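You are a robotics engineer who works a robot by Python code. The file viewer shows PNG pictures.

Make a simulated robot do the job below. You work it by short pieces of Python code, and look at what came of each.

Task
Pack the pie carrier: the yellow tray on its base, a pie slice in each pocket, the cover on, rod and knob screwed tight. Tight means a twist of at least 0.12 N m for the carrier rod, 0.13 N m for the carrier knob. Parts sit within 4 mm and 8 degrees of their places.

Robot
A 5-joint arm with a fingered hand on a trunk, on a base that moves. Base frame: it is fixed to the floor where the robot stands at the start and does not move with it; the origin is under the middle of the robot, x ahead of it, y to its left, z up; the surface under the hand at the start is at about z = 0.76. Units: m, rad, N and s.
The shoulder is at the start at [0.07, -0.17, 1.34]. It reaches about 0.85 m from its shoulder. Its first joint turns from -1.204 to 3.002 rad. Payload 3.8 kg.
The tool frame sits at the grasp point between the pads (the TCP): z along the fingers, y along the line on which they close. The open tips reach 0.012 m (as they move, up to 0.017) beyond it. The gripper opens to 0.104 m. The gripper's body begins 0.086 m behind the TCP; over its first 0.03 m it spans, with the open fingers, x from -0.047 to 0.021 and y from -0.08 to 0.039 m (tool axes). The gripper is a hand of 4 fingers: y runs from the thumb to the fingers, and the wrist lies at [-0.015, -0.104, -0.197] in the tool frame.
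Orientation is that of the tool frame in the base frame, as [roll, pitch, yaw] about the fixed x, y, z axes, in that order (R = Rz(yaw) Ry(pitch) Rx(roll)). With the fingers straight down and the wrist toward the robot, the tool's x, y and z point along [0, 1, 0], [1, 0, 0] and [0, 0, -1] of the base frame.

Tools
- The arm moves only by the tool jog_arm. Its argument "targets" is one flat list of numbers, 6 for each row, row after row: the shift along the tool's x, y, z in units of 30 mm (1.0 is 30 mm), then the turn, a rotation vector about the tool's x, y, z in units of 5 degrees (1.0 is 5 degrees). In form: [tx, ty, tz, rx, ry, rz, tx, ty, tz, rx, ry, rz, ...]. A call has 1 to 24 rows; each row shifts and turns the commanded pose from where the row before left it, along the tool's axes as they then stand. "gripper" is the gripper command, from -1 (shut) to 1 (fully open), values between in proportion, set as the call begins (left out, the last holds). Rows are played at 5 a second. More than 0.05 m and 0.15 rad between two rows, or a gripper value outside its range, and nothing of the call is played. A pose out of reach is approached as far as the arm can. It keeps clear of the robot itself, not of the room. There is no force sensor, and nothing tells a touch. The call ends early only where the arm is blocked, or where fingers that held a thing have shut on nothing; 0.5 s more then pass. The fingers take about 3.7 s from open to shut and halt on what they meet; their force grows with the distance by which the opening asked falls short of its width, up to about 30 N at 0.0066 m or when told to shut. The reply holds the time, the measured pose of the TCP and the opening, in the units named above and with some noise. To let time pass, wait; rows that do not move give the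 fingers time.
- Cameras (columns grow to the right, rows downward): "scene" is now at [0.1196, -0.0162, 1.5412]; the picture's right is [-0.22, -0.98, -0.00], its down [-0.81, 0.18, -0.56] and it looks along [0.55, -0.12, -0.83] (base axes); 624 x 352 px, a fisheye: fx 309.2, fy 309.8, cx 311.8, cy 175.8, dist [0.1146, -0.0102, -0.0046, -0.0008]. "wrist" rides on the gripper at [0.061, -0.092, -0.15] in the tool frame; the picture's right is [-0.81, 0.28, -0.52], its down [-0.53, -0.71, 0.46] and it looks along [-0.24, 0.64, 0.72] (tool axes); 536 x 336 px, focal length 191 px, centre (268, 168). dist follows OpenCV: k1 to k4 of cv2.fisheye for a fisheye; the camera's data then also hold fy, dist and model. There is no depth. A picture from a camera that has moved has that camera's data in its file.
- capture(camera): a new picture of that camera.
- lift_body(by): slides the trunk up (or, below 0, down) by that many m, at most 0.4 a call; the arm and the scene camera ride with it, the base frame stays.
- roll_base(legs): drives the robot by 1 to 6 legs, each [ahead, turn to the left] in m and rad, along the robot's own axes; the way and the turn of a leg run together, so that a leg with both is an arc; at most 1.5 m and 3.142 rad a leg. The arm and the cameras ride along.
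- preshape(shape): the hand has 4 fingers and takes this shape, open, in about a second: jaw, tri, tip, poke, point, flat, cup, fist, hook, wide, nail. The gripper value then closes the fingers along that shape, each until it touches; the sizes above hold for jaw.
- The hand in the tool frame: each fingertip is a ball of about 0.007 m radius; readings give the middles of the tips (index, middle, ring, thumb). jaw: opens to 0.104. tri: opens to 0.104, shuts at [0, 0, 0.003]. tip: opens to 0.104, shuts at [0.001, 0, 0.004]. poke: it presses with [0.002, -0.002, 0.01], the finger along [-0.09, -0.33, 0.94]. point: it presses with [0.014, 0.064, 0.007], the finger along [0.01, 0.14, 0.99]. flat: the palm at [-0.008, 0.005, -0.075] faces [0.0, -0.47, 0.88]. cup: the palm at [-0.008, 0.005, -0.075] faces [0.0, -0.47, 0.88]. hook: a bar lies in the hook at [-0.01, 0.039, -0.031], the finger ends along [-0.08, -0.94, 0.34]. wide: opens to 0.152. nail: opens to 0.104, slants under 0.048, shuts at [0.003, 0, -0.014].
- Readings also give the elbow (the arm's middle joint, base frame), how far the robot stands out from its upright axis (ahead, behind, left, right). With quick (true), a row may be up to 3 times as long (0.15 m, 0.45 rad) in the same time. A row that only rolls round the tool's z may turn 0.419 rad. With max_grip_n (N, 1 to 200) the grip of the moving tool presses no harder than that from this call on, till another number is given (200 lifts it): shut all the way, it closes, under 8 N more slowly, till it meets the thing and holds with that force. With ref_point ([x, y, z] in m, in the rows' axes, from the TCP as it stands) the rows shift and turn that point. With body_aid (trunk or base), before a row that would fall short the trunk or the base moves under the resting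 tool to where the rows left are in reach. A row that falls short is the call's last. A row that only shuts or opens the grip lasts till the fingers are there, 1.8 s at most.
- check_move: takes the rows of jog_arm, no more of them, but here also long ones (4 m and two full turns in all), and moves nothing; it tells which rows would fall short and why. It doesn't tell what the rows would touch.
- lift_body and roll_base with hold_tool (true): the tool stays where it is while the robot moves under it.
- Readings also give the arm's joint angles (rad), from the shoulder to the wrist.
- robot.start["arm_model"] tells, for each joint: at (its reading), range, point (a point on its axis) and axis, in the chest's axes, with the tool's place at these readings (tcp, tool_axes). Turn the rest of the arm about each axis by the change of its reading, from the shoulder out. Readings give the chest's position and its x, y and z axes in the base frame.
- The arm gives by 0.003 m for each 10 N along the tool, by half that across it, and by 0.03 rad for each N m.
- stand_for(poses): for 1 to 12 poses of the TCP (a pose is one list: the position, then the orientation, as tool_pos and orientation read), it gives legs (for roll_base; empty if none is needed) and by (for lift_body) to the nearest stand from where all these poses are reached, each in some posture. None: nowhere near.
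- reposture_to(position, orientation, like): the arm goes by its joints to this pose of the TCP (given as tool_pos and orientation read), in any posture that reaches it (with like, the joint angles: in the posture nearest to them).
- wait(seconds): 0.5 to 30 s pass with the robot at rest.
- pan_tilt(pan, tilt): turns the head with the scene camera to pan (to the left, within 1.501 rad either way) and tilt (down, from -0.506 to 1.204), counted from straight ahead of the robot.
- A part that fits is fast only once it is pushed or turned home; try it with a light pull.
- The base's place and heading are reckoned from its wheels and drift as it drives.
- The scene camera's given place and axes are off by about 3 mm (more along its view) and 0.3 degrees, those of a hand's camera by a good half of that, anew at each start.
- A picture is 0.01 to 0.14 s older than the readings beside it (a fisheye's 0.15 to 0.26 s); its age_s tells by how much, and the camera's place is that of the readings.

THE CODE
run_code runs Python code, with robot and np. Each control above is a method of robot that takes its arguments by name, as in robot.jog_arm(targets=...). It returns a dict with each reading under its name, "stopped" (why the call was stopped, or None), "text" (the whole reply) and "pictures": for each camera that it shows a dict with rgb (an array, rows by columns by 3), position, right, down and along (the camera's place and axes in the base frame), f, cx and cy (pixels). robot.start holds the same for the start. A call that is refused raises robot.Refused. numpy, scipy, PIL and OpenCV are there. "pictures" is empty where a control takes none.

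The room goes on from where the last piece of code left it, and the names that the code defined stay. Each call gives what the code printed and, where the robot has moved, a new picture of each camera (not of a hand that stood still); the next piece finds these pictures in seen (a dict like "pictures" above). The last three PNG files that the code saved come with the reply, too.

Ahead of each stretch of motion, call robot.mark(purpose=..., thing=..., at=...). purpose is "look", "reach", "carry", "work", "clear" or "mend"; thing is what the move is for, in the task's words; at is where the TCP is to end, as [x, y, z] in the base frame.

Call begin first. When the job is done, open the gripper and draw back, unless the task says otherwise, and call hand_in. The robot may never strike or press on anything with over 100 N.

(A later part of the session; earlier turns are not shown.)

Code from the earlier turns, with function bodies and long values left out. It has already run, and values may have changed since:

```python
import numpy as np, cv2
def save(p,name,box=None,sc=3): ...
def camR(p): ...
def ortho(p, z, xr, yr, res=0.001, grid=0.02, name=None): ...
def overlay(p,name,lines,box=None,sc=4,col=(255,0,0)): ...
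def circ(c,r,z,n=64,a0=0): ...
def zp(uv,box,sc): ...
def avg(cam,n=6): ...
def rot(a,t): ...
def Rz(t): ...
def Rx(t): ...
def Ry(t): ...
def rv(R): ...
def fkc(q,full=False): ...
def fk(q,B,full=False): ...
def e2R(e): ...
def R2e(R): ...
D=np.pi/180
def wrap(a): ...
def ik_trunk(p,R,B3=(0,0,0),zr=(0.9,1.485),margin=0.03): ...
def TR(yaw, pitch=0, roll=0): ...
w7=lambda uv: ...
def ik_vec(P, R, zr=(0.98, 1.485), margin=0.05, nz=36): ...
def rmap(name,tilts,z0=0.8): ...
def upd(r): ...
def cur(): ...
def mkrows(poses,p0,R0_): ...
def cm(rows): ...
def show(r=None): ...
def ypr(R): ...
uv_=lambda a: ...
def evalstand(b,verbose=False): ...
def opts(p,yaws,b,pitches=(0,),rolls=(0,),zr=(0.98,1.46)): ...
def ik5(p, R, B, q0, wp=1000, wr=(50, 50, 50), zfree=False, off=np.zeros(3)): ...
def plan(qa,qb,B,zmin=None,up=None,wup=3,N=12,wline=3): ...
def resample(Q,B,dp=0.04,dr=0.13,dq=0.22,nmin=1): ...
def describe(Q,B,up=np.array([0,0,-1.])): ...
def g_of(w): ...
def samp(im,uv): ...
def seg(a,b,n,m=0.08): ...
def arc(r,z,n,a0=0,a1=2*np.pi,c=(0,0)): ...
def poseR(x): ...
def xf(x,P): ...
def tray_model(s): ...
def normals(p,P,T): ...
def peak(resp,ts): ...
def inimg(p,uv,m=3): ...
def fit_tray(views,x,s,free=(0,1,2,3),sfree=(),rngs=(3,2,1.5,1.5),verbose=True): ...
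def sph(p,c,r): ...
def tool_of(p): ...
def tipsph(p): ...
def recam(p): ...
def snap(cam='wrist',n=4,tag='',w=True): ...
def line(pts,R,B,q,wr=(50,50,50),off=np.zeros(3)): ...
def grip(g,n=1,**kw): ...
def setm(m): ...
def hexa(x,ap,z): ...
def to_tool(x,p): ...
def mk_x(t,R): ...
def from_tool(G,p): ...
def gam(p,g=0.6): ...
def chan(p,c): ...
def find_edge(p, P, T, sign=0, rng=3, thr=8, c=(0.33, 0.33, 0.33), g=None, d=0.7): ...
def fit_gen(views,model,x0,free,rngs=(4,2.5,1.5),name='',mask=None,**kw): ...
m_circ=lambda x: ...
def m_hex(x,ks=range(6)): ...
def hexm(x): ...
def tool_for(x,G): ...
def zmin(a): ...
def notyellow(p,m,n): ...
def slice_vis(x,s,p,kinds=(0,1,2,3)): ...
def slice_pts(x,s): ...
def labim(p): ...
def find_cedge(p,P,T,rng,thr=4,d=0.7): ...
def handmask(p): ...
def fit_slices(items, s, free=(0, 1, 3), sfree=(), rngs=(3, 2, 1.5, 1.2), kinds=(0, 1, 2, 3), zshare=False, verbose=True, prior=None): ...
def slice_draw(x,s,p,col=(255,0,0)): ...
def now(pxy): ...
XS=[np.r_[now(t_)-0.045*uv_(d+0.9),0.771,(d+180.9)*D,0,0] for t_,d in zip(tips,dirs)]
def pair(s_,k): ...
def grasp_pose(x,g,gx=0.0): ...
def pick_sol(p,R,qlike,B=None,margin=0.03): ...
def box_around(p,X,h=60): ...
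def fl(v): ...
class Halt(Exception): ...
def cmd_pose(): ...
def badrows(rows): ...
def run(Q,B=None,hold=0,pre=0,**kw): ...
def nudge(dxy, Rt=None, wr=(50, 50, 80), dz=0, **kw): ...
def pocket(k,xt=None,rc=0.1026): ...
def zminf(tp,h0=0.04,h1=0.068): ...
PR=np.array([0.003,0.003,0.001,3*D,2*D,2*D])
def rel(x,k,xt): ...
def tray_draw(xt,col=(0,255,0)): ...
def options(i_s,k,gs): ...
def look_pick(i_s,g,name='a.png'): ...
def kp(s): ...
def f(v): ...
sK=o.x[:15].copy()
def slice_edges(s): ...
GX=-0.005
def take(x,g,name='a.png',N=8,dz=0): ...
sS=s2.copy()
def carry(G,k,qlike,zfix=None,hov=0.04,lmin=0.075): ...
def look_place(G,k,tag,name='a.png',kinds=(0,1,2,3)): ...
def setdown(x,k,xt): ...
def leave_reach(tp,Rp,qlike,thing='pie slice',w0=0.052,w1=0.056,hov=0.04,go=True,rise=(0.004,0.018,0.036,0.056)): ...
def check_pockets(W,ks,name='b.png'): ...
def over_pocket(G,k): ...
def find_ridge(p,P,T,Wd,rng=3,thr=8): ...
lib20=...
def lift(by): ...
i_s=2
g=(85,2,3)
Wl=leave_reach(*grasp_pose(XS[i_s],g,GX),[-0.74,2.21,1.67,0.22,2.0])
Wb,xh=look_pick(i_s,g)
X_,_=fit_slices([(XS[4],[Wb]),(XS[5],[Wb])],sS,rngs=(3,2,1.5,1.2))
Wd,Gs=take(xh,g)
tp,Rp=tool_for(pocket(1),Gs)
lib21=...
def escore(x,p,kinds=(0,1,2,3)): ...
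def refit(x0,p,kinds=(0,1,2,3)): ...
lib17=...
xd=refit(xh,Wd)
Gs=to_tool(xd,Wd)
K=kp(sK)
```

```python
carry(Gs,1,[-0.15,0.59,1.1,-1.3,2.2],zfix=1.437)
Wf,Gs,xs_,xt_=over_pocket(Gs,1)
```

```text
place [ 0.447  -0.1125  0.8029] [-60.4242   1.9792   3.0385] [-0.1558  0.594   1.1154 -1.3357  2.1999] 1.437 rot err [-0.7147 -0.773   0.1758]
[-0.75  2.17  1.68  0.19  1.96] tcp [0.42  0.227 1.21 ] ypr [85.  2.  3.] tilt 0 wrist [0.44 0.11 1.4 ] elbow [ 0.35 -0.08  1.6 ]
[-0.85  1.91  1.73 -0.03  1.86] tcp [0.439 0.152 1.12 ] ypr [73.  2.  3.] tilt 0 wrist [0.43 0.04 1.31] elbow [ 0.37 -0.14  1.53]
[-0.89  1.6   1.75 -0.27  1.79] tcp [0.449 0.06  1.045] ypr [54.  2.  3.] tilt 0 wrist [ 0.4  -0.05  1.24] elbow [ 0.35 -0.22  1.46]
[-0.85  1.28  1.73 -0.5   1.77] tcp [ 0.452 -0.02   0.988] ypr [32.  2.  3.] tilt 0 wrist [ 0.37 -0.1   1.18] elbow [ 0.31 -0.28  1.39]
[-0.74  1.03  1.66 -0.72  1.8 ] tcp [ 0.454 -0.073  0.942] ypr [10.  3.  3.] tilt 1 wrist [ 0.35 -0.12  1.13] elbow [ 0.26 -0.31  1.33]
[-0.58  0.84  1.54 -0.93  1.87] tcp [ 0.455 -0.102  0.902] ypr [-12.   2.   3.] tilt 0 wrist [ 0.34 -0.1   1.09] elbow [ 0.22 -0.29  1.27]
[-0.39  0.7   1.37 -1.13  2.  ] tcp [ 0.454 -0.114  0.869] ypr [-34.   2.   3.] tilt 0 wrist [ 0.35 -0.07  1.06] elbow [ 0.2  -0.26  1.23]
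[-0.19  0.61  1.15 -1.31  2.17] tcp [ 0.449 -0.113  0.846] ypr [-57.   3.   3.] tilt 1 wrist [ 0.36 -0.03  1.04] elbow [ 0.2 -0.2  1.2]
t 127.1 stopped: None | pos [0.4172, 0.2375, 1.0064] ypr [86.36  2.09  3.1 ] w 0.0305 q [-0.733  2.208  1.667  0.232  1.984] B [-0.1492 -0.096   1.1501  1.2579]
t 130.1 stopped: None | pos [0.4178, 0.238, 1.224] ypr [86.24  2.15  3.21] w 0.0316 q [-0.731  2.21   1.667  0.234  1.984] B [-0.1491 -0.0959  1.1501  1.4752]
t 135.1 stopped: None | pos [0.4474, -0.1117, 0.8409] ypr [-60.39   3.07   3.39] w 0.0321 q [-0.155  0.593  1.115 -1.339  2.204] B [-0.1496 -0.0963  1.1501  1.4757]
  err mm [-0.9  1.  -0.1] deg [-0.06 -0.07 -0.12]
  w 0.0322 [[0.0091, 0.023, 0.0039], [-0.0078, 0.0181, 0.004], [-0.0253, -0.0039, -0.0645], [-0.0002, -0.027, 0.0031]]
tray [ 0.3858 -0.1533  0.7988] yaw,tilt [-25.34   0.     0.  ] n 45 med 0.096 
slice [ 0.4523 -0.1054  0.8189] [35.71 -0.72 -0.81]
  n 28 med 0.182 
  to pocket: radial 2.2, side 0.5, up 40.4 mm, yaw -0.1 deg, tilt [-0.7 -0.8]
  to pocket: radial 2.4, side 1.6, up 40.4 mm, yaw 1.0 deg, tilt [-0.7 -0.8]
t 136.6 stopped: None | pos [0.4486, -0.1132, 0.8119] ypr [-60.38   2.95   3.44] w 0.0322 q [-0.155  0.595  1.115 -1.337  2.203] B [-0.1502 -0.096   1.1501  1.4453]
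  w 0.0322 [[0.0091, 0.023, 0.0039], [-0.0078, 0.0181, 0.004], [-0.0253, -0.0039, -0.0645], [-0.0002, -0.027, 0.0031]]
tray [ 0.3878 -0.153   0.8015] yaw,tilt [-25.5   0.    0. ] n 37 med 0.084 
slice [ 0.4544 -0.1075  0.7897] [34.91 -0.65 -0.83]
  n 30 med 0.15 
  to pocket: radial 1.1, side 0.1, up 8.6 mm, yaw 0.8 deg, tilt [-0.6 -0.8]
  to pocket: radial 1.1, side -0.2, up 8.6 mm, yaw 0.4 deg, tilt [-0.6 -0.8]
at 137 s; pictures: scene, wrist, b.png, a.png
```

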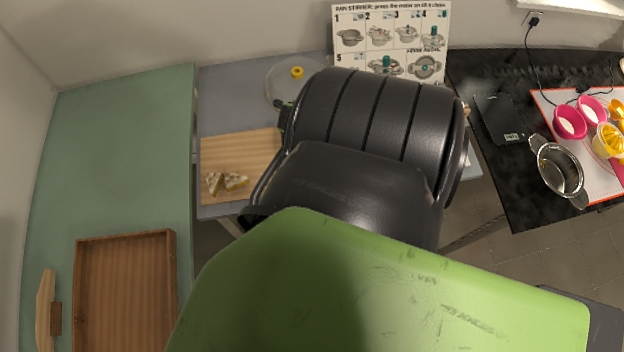

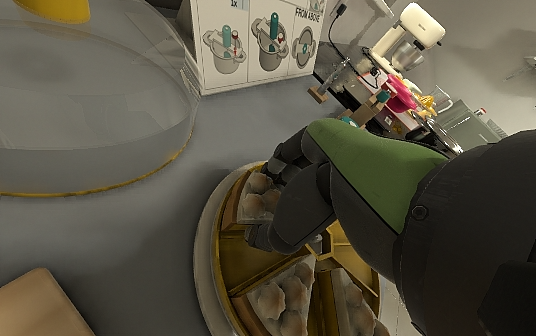

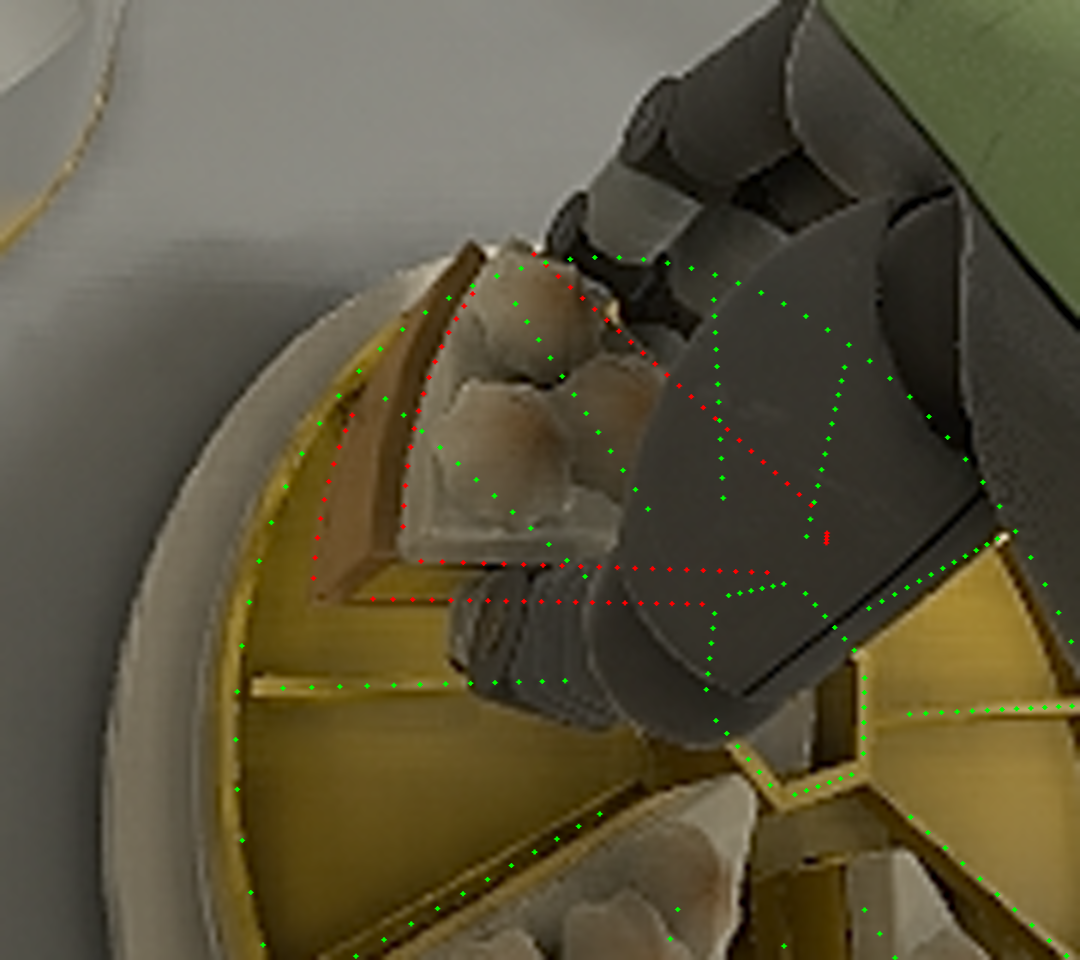

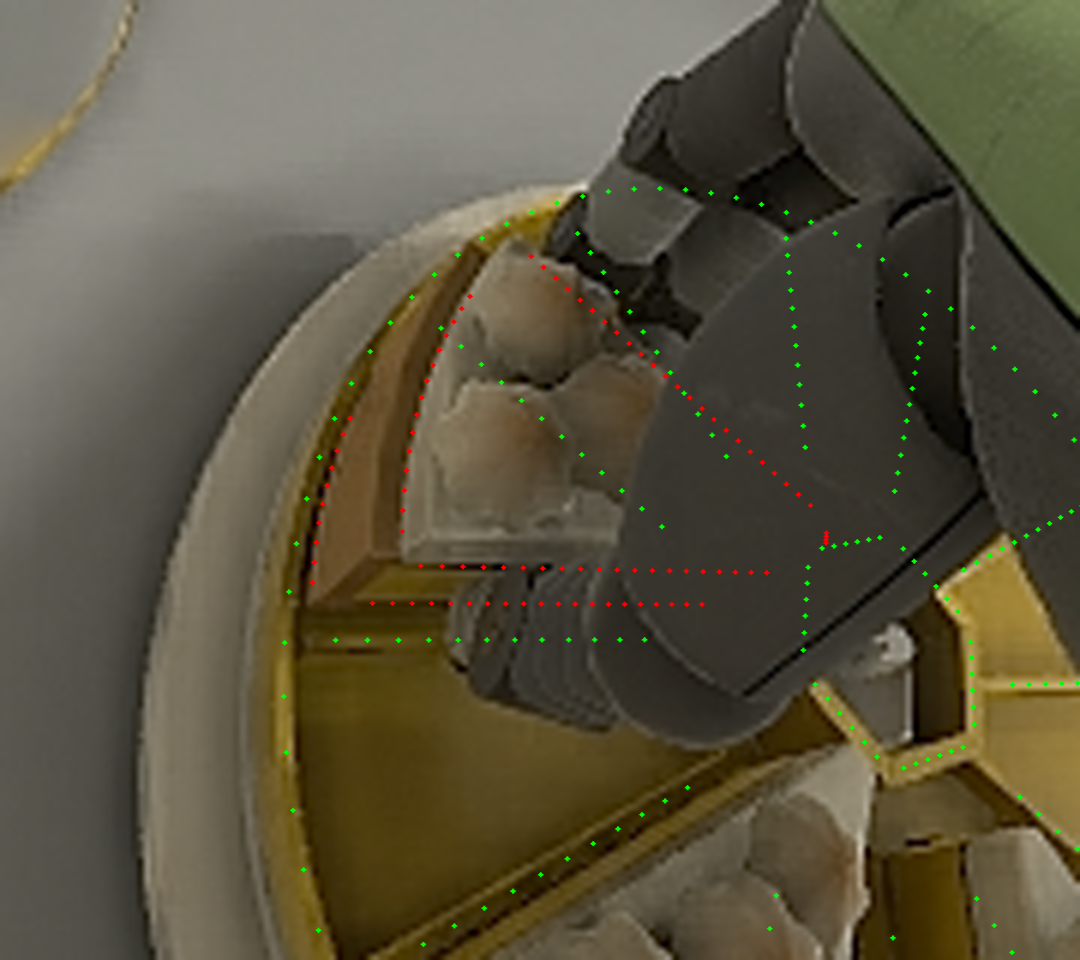

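```python
x_=xs_.copy(); x_[:2]+=0.0005*uv_(35)
setdown(x_,1,xt_)
Wf,xs_,xt_=look_place(Gs,1,'in pocket',kinds=(0,1,3))
save(gam(Wf,.7),'b.png',(290,40,390,130),10)
```

```text
rot err [ 0.4358  0.4624 -0.033 ]
t 138.1 stopped: None | pos [0.4471, -0.1125, 0.8013] ypr [-60.91   2.44   3.1 ] w 0.0322 q [-0.136  0.583  1.063 -1.302  2.199] B [-0.1497 -0.096   1.1501  1.4453]
  err mm [ 0.4  1.8 -1.1] deg [-0.03  0.06 -0.07]
  w 0.0322 [[0.0091, 0.023, 0.0039], [-0.0078, 0.0181, 0.004], [-0.0253, -0.0039, -0.0645], [-0.0002, -0.027, 0.0031]]
tray [ 0.3864 -0.1538  0.7996] yaw,tilt [-25.58   0.     0.  ] n 32 med 0.139 
slice [ 0.4526 -0.1079  0.7804] [34.89 -0.37 -0.27]
  n 17 med 0.227 
  to pocket: radial 0.9, side 0.9, up 1.1 mm, yaw 0.3 deg, tilt [-0.4 -0.3]
  to pocket: radial 1.0, side 0.4, up 1.1 mm, yaw 0.5 deg, tilt [-0.4 -0.3]
at 139 s; pictures: scene, wrist, a.png, b.png
```

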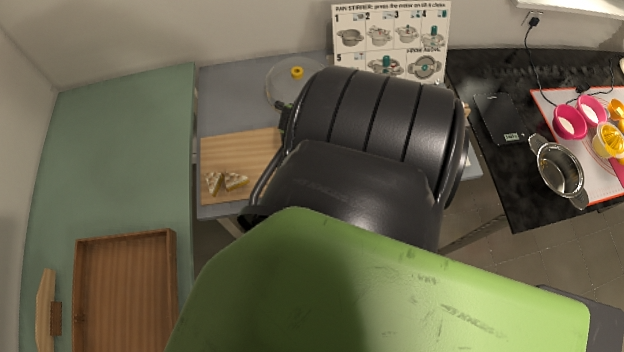

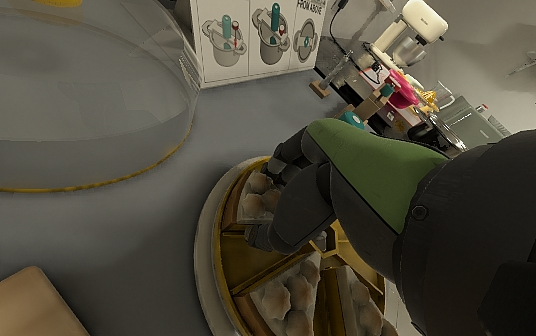

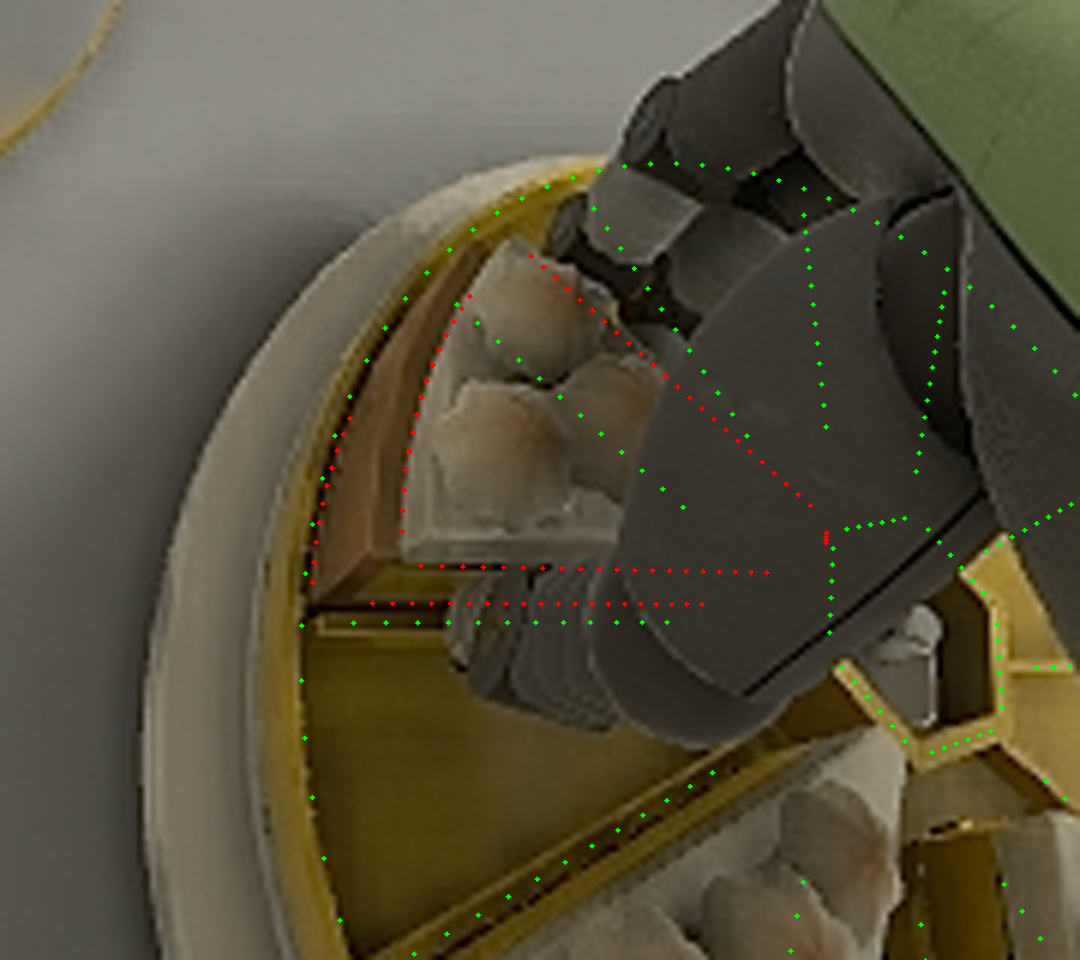

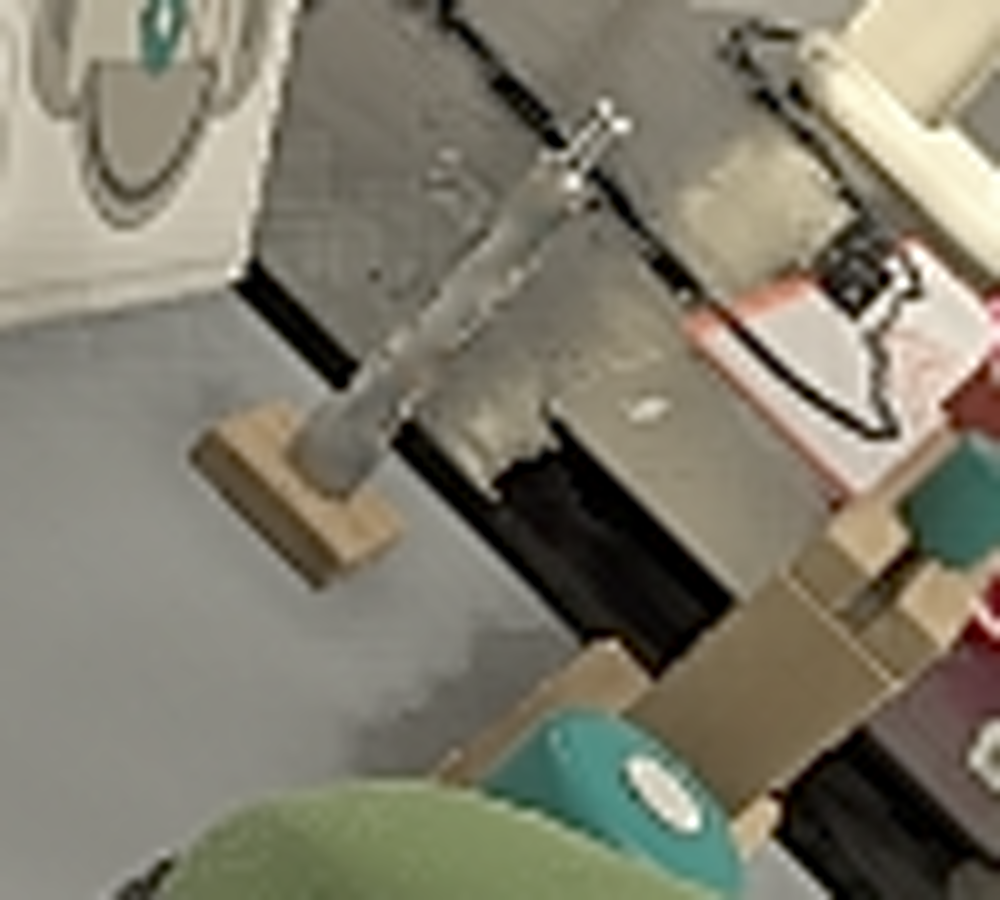

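```python
i_s=4;k_p=0;g=(-85,2,-5)
Wl=leave_reach(*grasp_pose(XS[i_s],g,GX),[-0.96,2.43,1.59,1.05,0.48])
check_pockets(Wl,[1,2,3])
Wb,xh=look_pick(i_s,g)
```

```text
pick [-0.9521  2.4378  1.5867  1.0638  0.4965] 1.080407666110633
  rise rot [-3.1315 -3.4005  0.7948] [-0.0001  0.0002  0.0557]
[-0.26  0.66  1.37 -1.48  2.22] tcp [ 0.451 -0.109  0.86 ] ypr [-57.   6.   5.] tilt 8 wrist [ 0.36 -0.02  1.04] elbow [ 0.21 -0.22  1.18]
[-0.38  0.74  1.49 -1.23  2.05] tcp [ 0.466 -0.08   0.874] ypr [-35.   3.   7.] tilt 8 wrist [ 0.35 -0.05  1.06] elbow [ 0.22 -0.25  1.2 ]
[-0.49  0.84  1.57 -0.97  1.89] tcp [ 0.473 -0.051  0.895] ypr [-13.   4.   9.] tilt 9 wrist [ 0.35 -0.07  1.08] elbow [ 0.23 -0.28  1.23]
[-0.59  0.96  1.63 -0.73  1.73] tcp [ 0.472 -0.024  0.92 ] ypr [8. 5. 8.] tilt 10 wrist [ 0.36 -0.08  1.1 ] elbow [ 0.25 -0.29  1.27]
[-0.67  1.1   1.67 -0.49  1.58] tcp [0.465 0.004 0.947] ypr [30.  7.  6.] tilt 9 wrist [ 0.37 -0.09  1.13] elbow [ 0.28 -0.29  1.31]
[-0.75  1.25  1.68 -0.26  1.43] tcp [0.452 0.03  0.974] ypr [53.  8.  2.] tilt 8 wrist [ 0.39 -0.09  1.15] elbow [ 0.31 -0.28  1.35]
[-0.81  1.41  1.69 -0.04  1.28] tcp [0.436 0.056 1.001] ypr [75.  8. -2.] tilt 8 wrist [ 0.41 -0.07  1.18] elbow [ 0.33 -0.25  1.39]
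[-0.85  1.59  1.69  0.18  1.14] tcp [0.416 0.08  1.028] ypr [97.  6. -5.] tilt 8 wrist [ 0.43 -0.04  1.21] elbow [ 0.35 -0.22  1.43]
[-0.89  1.78  1.67  0.39  0.99] tcp [0.393 0.103 1.056] ypr [119.   4.  -7.] tilt 8 wrist [ 0.44 -0.01  1.25] elbow [ 0.37 -0.17  1.47]
[-0.92  1.98  1.65  0.6   0.84] tcp [0.367 0.123 1.086] ypr [141.   2.  -8.] tilt 8 wrist [0.45 0.04 1.28] elbow [ 0.37 -0.12  1.5 ]
[-0.94  2.18  1.63  0.81  0.69] tcp [0.34  0.142 1.117] ypr [162.   1.  -7.] tilt 7 wrist [0.44 0.1  1.31] elbow [ 0.36 -0.06  1.54]
[-0.95  2.4   1.59  1.03  0.52] tcp [0.31  0.159 1.151] ypr [-176.    2.   -5.] tilt 6 wrist [0.42 0.16 1.35] elbow [0.33 0.01 1.57]
t 140.7 stopped: None | pos [0.4475, -0.113, 0.8578] ypr [-60.     6.66   4.61] w 0.0516 q [-0.243  0.651  1.344 -1.515  2.246] B [-0.15   -0.096   1.1501  1.4453]
  err mm [ 0.5  0.4 -0.2] deg [0.2  0.01 0.24]
t 148.8 stopped: None | pos [0.3044, 0.1628, 1.1551] ypr [-171.97    2.15   -5.1 ] w 0.0549 q [-0.953  2.438  1.592  1.059  0.494] B [-0.15   -0.0959  1.1501  1.4453]
  err mm [-0.5  0.6 -2. ] deg [0.08 0.18 0.15]
t 152.8 stopped: None | pos [0.305, 0.1628, 0.8345] ypr [-171.99    1.92   -5.04] w 0.0549 q [-0.951  2.438  1.59   1.061  0.496] B [-0.1496 -0.0955  1.1501  1.1235]
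tray [ 0.3876 -0.1516  0.8023] yaw,tilt [-25.36   0.     0.  ] n 63 med 0.125 
slice [ 0.4518 -0.1057  0.782 ] [34.51  0.    0.  ]
  n 34 med 0.169 
  to pocket: radial -0.6, side 1.3, up 0.0 mm, yaw -0.1 deg, tilt [0. 0.]
slice [ 0.3822 -0.0728  0.782 ] [95.44  0.    0.  ]
  n 32 med 0.148 
  to pocket: radial -0.5, side -1.0, up 0.0 mm, yaw 0.8 deg, tilt [0. 0.]
slice [ 0.3156 -0.1162  0.782 ] [154.54   0.     0.  ]
  n 37 med 0.159 
  to pocket: radial 0.7, side -1.2, up 0.0 mm, yaw -0.1 deg, tilt [0. 0.]
slice [0.3038 0.1679 0.77  ] [93.07  0.    0.  ]
  n 69 med 0.137 
  was [0.3046 0.1682] 92.87345387695254
  to go [-0.0009 -0.0008 -0.0424]
at 153 s; pictures: scene, wrist, b.png, a.png
```

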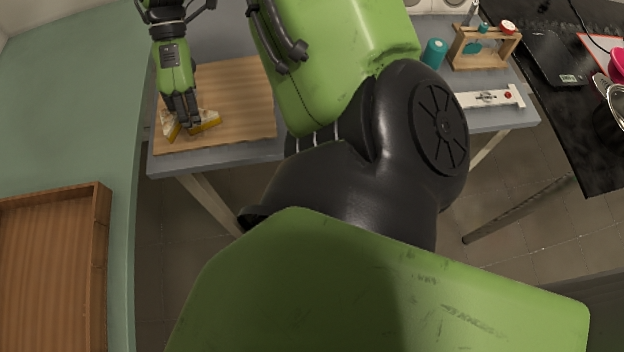

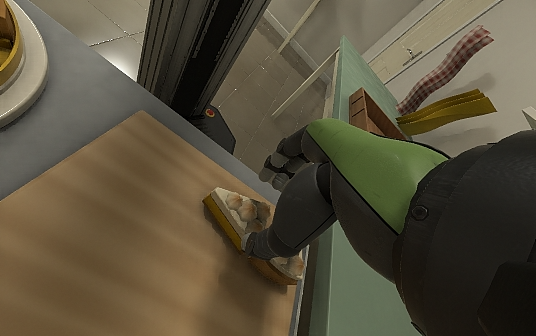

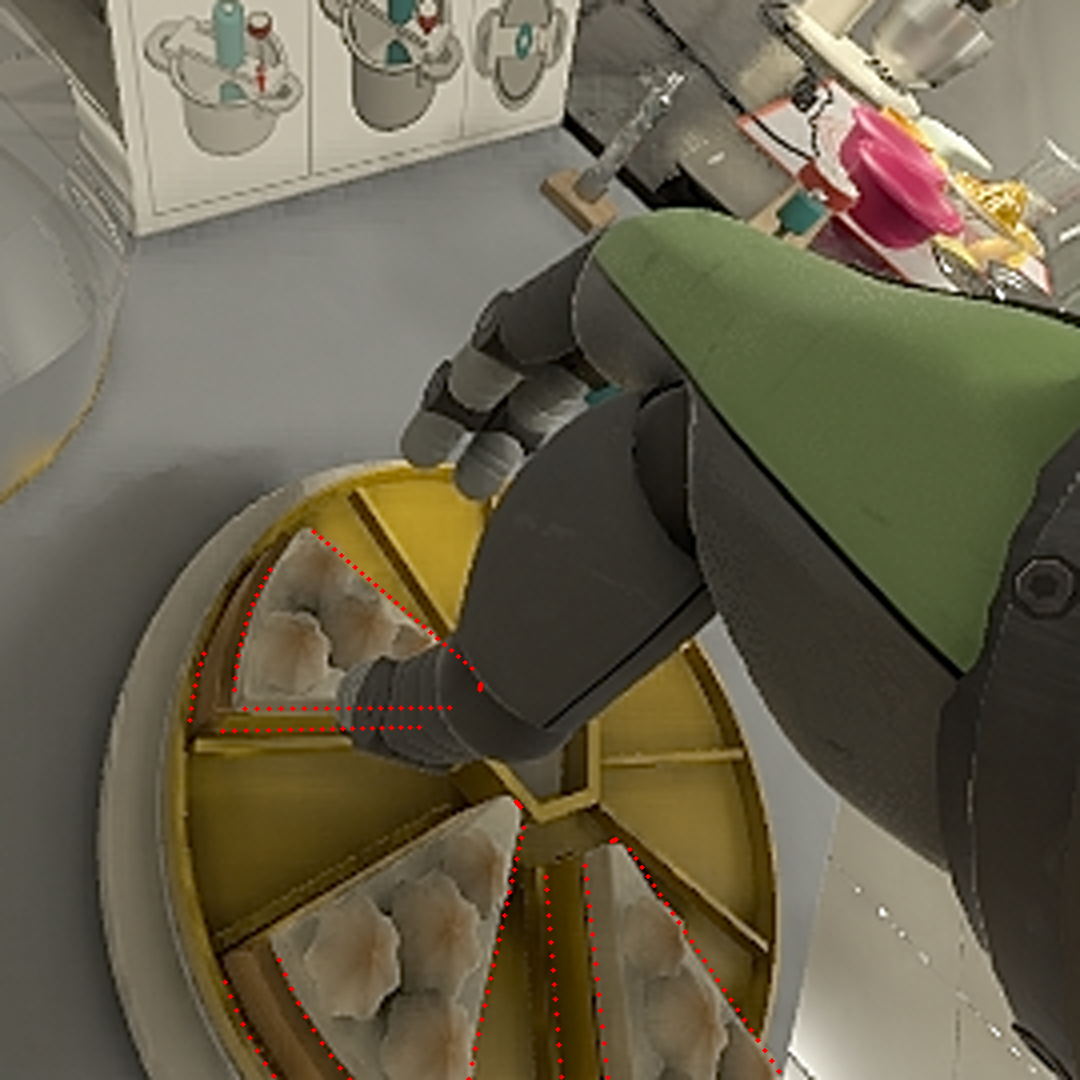

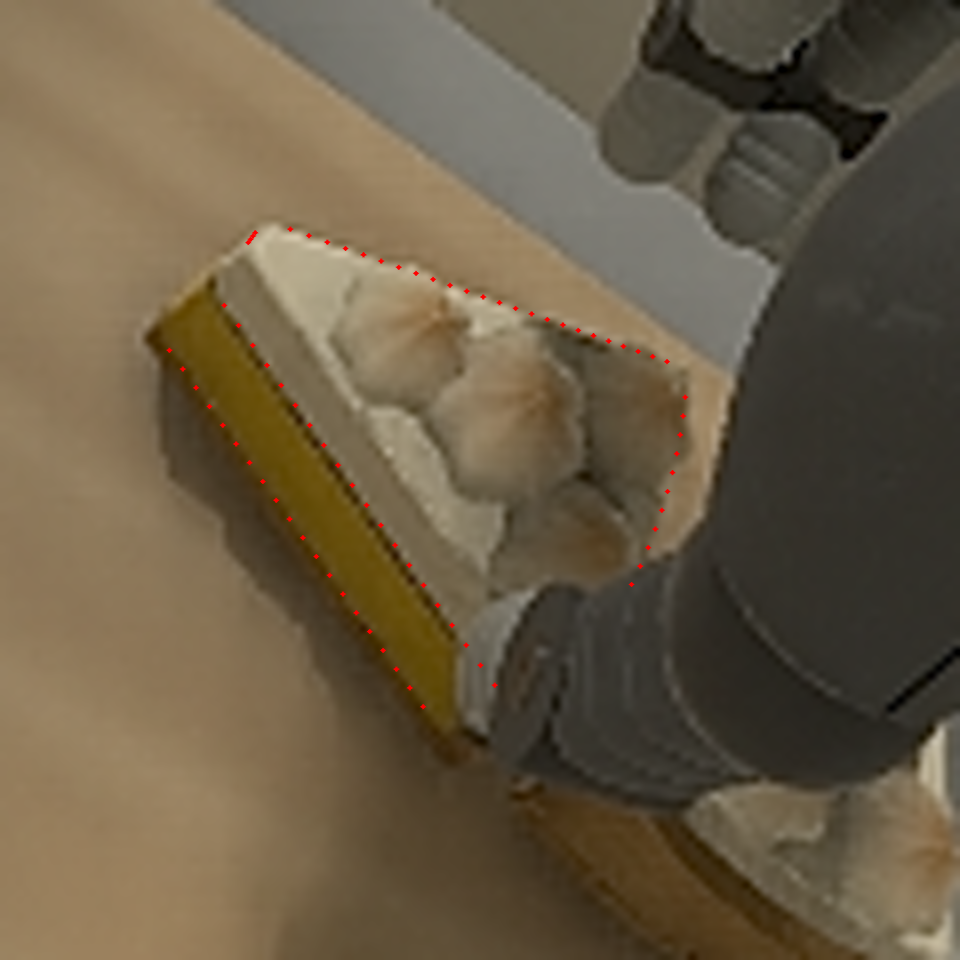

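```python
XS[i_s]=xh
Wd,Gs=take(xh,g)
tp,Rp=tool_for(pocket(0),Gs); print(ypr(Rp),ik_trunk(tp,Rp,cur()[1][:3]))
```

```text
off [-0.0009 -0.0008 -0.0424]
t 154.3 stopped: None | pos [0.3043, 0.1626, 0.7915] ypr [-172.09    2.03   -5.16] w 0.0549 q [-0.953  2.438  1.59   1.058  0.496] B [-0.1492 -0.096   1.1501  1.0794]
t 156.2 stopped: None | pos [0.3044, 0.1625, 0.7918] ypr [-172.11    1.86   -5.04] w 0.0344 q [-0.955  2.438  1.59   1.058  0.494] B [-0.1502 -0.0951  1.1501  1.0814]
  tips [[0.0093, 0.0214, 0.0042], [-0.0089, 0.0259, 0.0042], [-0.0253, -0.0066, -0.0613], [0.0001, -0.0264, 0.0029]]
  w 0.0338 [[0.0093, 0.0214, 0.0042], [-0.0089, 0.0259, 0.0042], [-0.0255, -0.0061, -0.064], [0.0001, -0.0264, 0.0029]]
slice [0.3033 0.1692 0.77  ] [92.92  0.    0.  ]
  n 35 med 0.099 
  in hand [-0.0048 -0.0006  0.0223]
[69.6159  1.8602 -5.0447] [(array([-0.8708,  1.0368,  1.1193,  0.4174,  0.933 ]), 1.3657764074855983)]
at 157 s; pictures: scene, wrist, a.png
```

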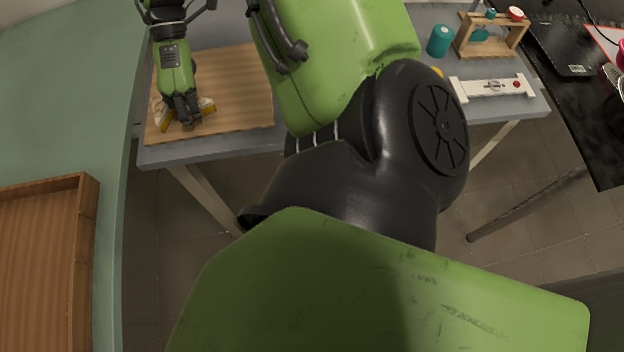

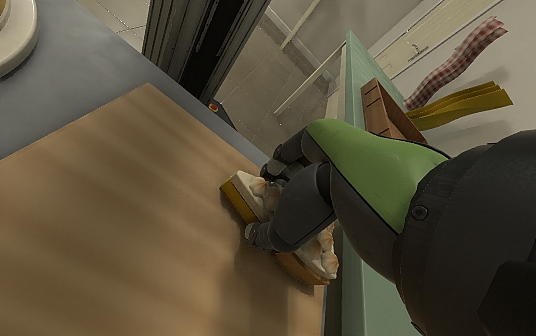

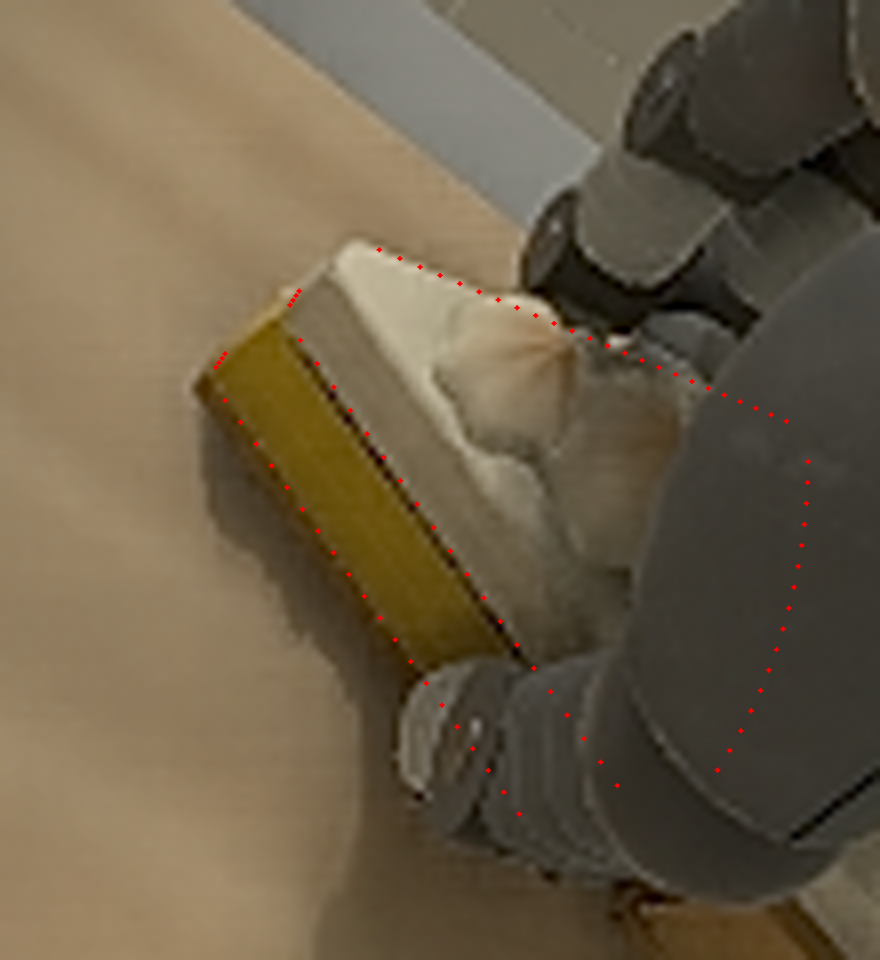

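```python
carry(Gs,0,[-0.87,1.04,1.12,0.42,0.93],hov=0.053)
Wf,Gs,xs_,xt_=over_pocket(Gs,0)
```

```text
place [ 0.4523 -0.1839  0.8028] [69.6159  1.8602 -5.0447] [-0.8708  1.0368  1.1193  0.4174  0.933 ] 1.3657764074855983 rot err [-0.005  -0.0169  0.0009]
[-0.97  2.39  1.58  1.03  0.51] tcp [0.312 0.156 1.118] ypr [-176.    2.   -5.] tilt 0 wrist [0.42 0.16 1.31] elbow [0.33 0.01 1.54]
[-1.04  2.12  1.52  0.89  0.61] tcp [0.361 0.105 1.058] ypr [162.   2.  -5.] tilt 0 wrist [0.47 0.07 1.25] elbow [ 0.37 -0.06  1.48]
[-1.06  1.85  1.46  0.76  0.69] tcp [0.401 0.039 1.008] ypr [140.   2.  -5.] tilt 0 wrist [ 0.48 -0.03  1.2 ] elbow [ 0.37 -0.15  1.44]
[-1.05  1.58  1.39  0.65  0.77] tcp [ 0.429 -0.033  0.963] ypr [118.   2.  -5.] tilt 0 wrist [ 0.48 -0.13  1.16] elbow [ 0.35 -0.22  1.39]
[-0.99  1.32  1.29  0.54  0.85] tcp [ 0.446 -0.105  0.917] ypr [95.  2. -5.] tilt 0 wrist [ 0.45 -0.22  1.11] elbow [ 0.31 -0.29  1.35]
[-0.89  1.07  1.15  0.43  0.92] tcp [ 0.452 -0.173  0.865] ypr [73.  2. -5.] tilt 0 wrist [ 0.42 -0.28  1.06] elbow [ 0.26 -0.32  1.29]
t 160.9 stopped: None | pos [0.3047, 0.1625, 1.1277] ypr [-172.1     2.03   -5.1 ] w 0.0338 q [-0.951  2.438  1.59   1.059  0.496] B [-0.1489 -0.0952  1.1501  1.4165]
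t 164.7 stopped: None | pos [0.4537, -0.1837, 0.8541] ypr [69.34  1.86 -5.33] w 0.0333 q [-0.866  1.03   1.115  0.414  0.925] B [-0.1497 -0.0956  1.1501  1.4188]
  err mm [-0.1  0.4  0.4] deg [-0.1  -0.25 -0.28]
  w 0.0333 [[0.0093, 0.0214, 0.0042], [-0.0091, 0.0247, 0.0042], [-0.0257, -0.005, -0.0655], [0.0008, -0.0255, 0.003]]
tray [ 0.3871 -0.1516  0.802 ] yaw,tilt [-25.46   0.     0.  ] n 111 med 0.112 
slice [ 0.4595 -0.1852  0.8324] [-25.26  -0.1   -0.27]
  n 38 med 0.129 
  to pocket: radial 1.2, side 0.9, up 50.8 mm, yaw -0.1 deg, tilt [-0.1 -0.3]
  to pocket: radial 0.3, side 0.8, up 50.8 mm, yaw 0.2 deg, tilt [-0.1 -0.3]
t 166.3 stopped: None | pos [0.4543, -0.1847, 0.8146] ypr [69.68  1.8  -5.27] w 0.0329 q [-0.871  1.037  1.121  0.414  0.93 ] B [-0.1496 -0.0939  1.1501  1.3778]
  w 0.033 [[0.0091, 0.0196, 0.0041], [-0.0091, 0.0247, 0.0042], [-0.0257, -0.005, -0.0655], [-0.0015, -0.0257, 0.0031]]
tray [ 0.3874 -0.1534  0.8013] yaw,tilt [-25.22   0.     0.  ] n 112 med 0.111 
slice [ 0.4605 -0.187   0.7923] [-23.83  -0.12  -0.32]
  n 38 med 0.126 
  to pocket: radial 0.5, side 0.8, up 11.3 mm, yaw 0.1 deg, tilt [-0.1 -0.3]
  to pocket: radial 0.8, side 0.7, up 11.3 mm, yaw 1.4 deg, tilt [-0.1 -0.3]
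at 167 s; pictures: scene, wrist, b.png, a.png
```

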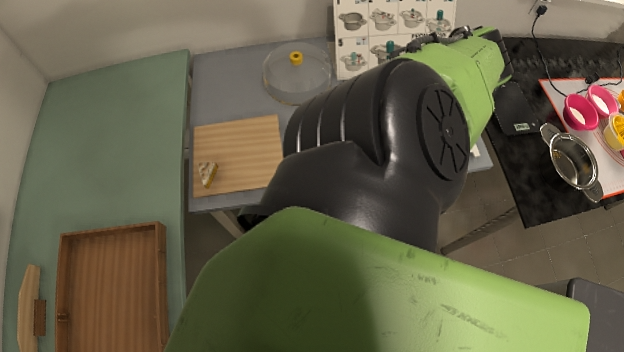

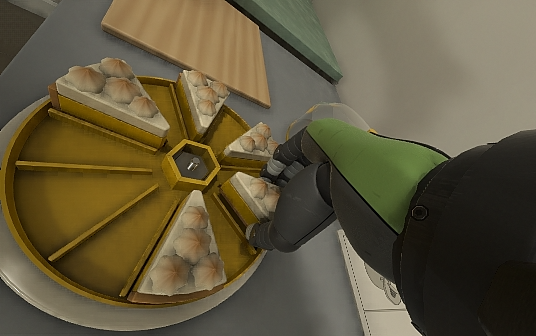

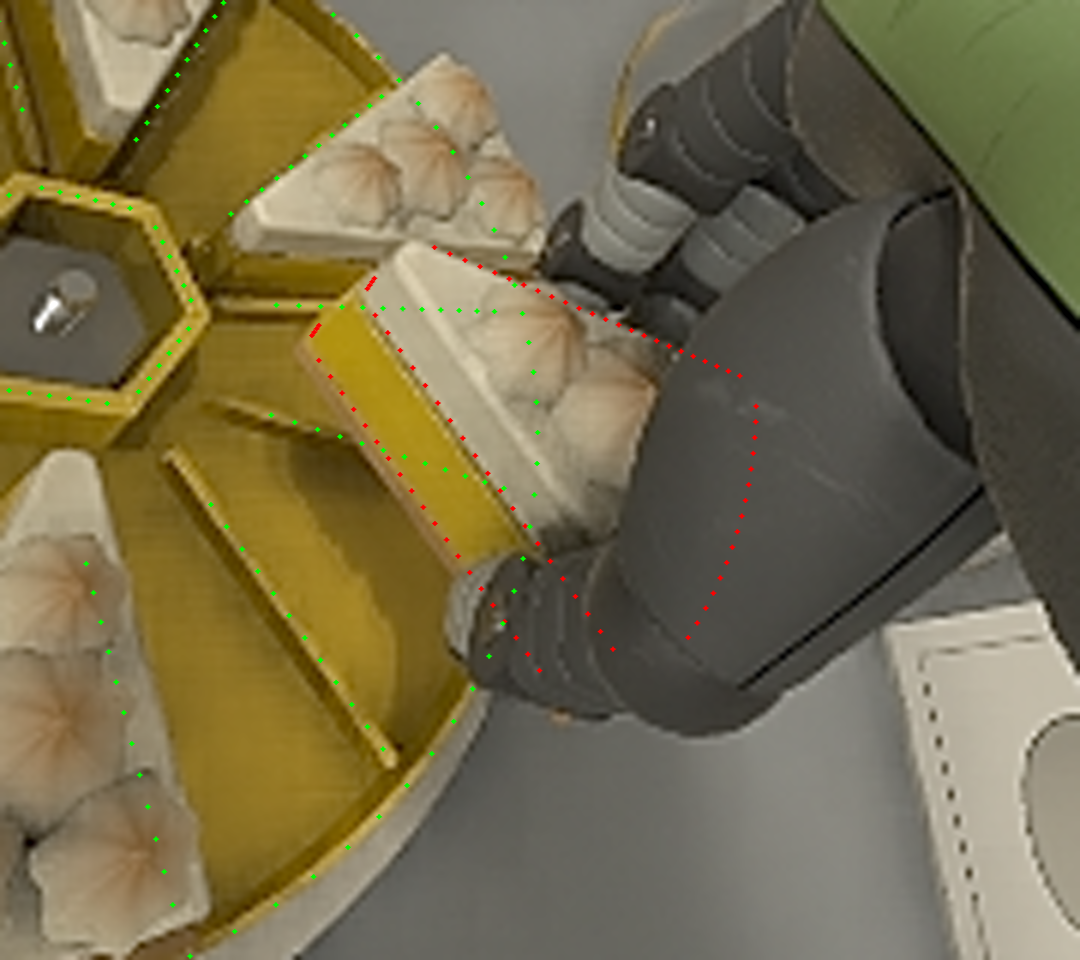

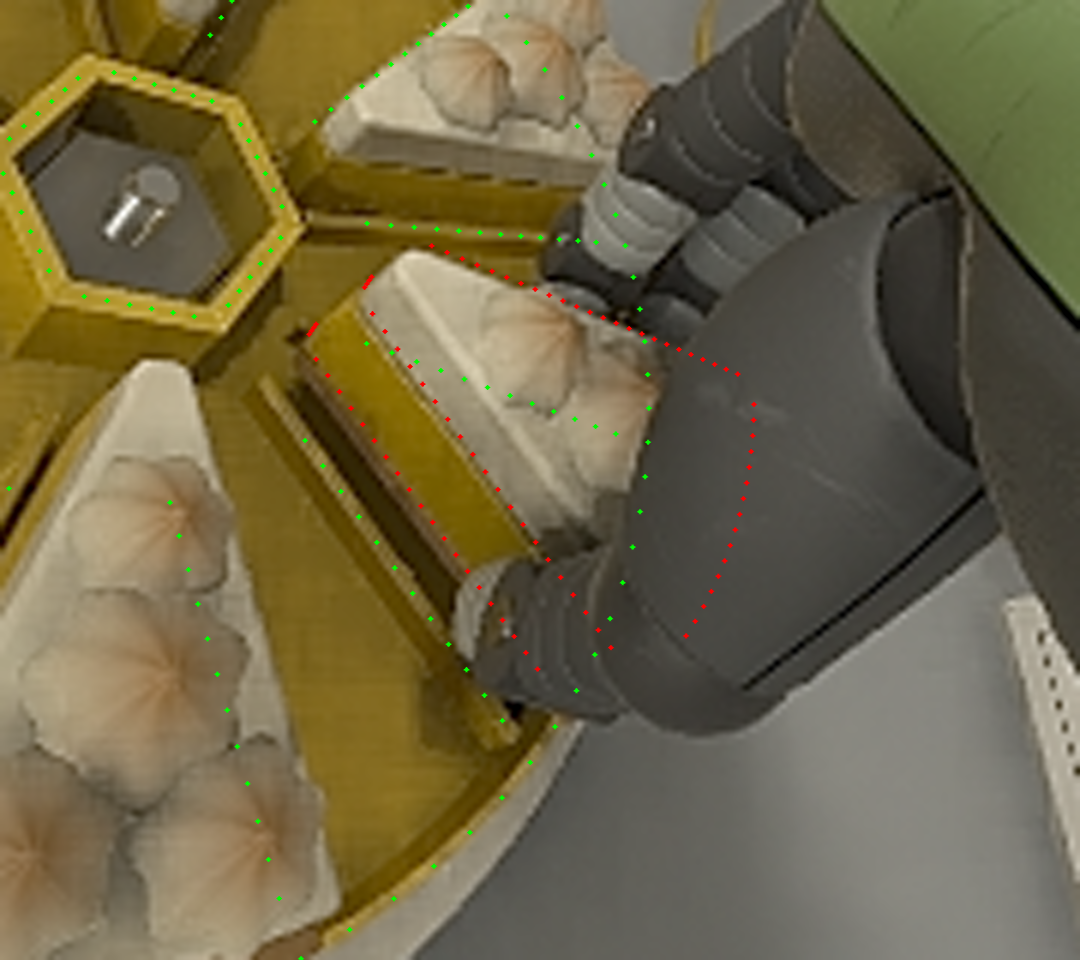

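```python
x_=2*xs_-from_tool(Gs,Wf); Gs=to_tool(x_,Wf)
setdown(x_,0,xt_)
Wf,xs_,xt_=look_place(Gs,0,'in pocket',kinds=(0,1,3))
options(5,4,[(y,2,r_) for y in(-84,-88) for r_ in(-5,0,5)])
```

```text
rot err [ 0.3265 -1.4438 -0.2333]
t 167.8 stopped: None | pos [0.4533, -0.1836, 0.8024] ypr [67.83  2.88 -6.48] w 0.033 q [-0.826  0.983  1.096  0.393  0.885] B [-0.1493 -0.094   1.1501  1.3782]
  err mm [ 1.2  0.7 -0.5] deg [ 0.04 -0.15 -0.17]
  w 0.033 [[0.0091, 0.0196, 0.0041], [-0.0091, 0.0247, 0.0042], [-0.0257, -0.005, -0.0655], [-0.001, -0.0261, 0.0031]]
tray [ 0.3875 -0.1521  0.8017] yaw,tilt [-25.65   0.     0.  ] n 109 med 0.08 
slice [ 0.4596 -0.1855  0.7809] [-25.9    0.36  -1.82]
  n 19 med 0.148 
  to pocket: radial 0.6, side 1.1, up -0.5 mm, yaw -0.1 deg, tilt [ 0.4 -1.8]
  to pocket: radial -0.1, side 1.1, up -0.5 mm, yaw -0.3 deg, tilt [ 0.4 -1.8]
(-84, 2, -5) [(array([-0.7 ,  2.27,  2.12, -0.21,  1.84]), 1.065)] -> [(array([-0.58,  0.58,  1.53, -1.38,  2.2 ]), 1.435)]
(-84, 2, 0) [(array([-0.69,  2.25,  2.06, -0.08,  1.87]), 1.061)] -> [(array([-0.69,  0.64,  1.69, -1.39,  2.33]), 1.406)]
(-84, 2, 5) [(array([-0.67,  2.23,  2.01,  0.05,  1.91]), 1.053)] -> [(array([-0.81,  0.72,  1.84, -1.41,  2.48]), 1.371)]
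(-88, 2, -5) [(array([-0.72,  2.3 ,  2.14, -0.28,  1.91]), 1.068)] -> [(array([-0.52,  0.54,  1.43, -1.36,  2.22]), 1.453)]
(-88, 2, 0) [(array([-0.7 ,  2.26,  2.09, -0.15,  1.93]), 1.065)] -> [(array([-0.63,  0.6 ,  1.6 , -1.39,  2.34]), 1.423)]
(-88, 2, 5) [(array([-0.69,  2.23,  2.04, -0.02,  1.96]), 1.059)] -> [(array([-0.75,  0.67,  1.77, -1.41,  2.48]), 1.388)]
at 168 s; pictures: scene, wrist, a.png
```

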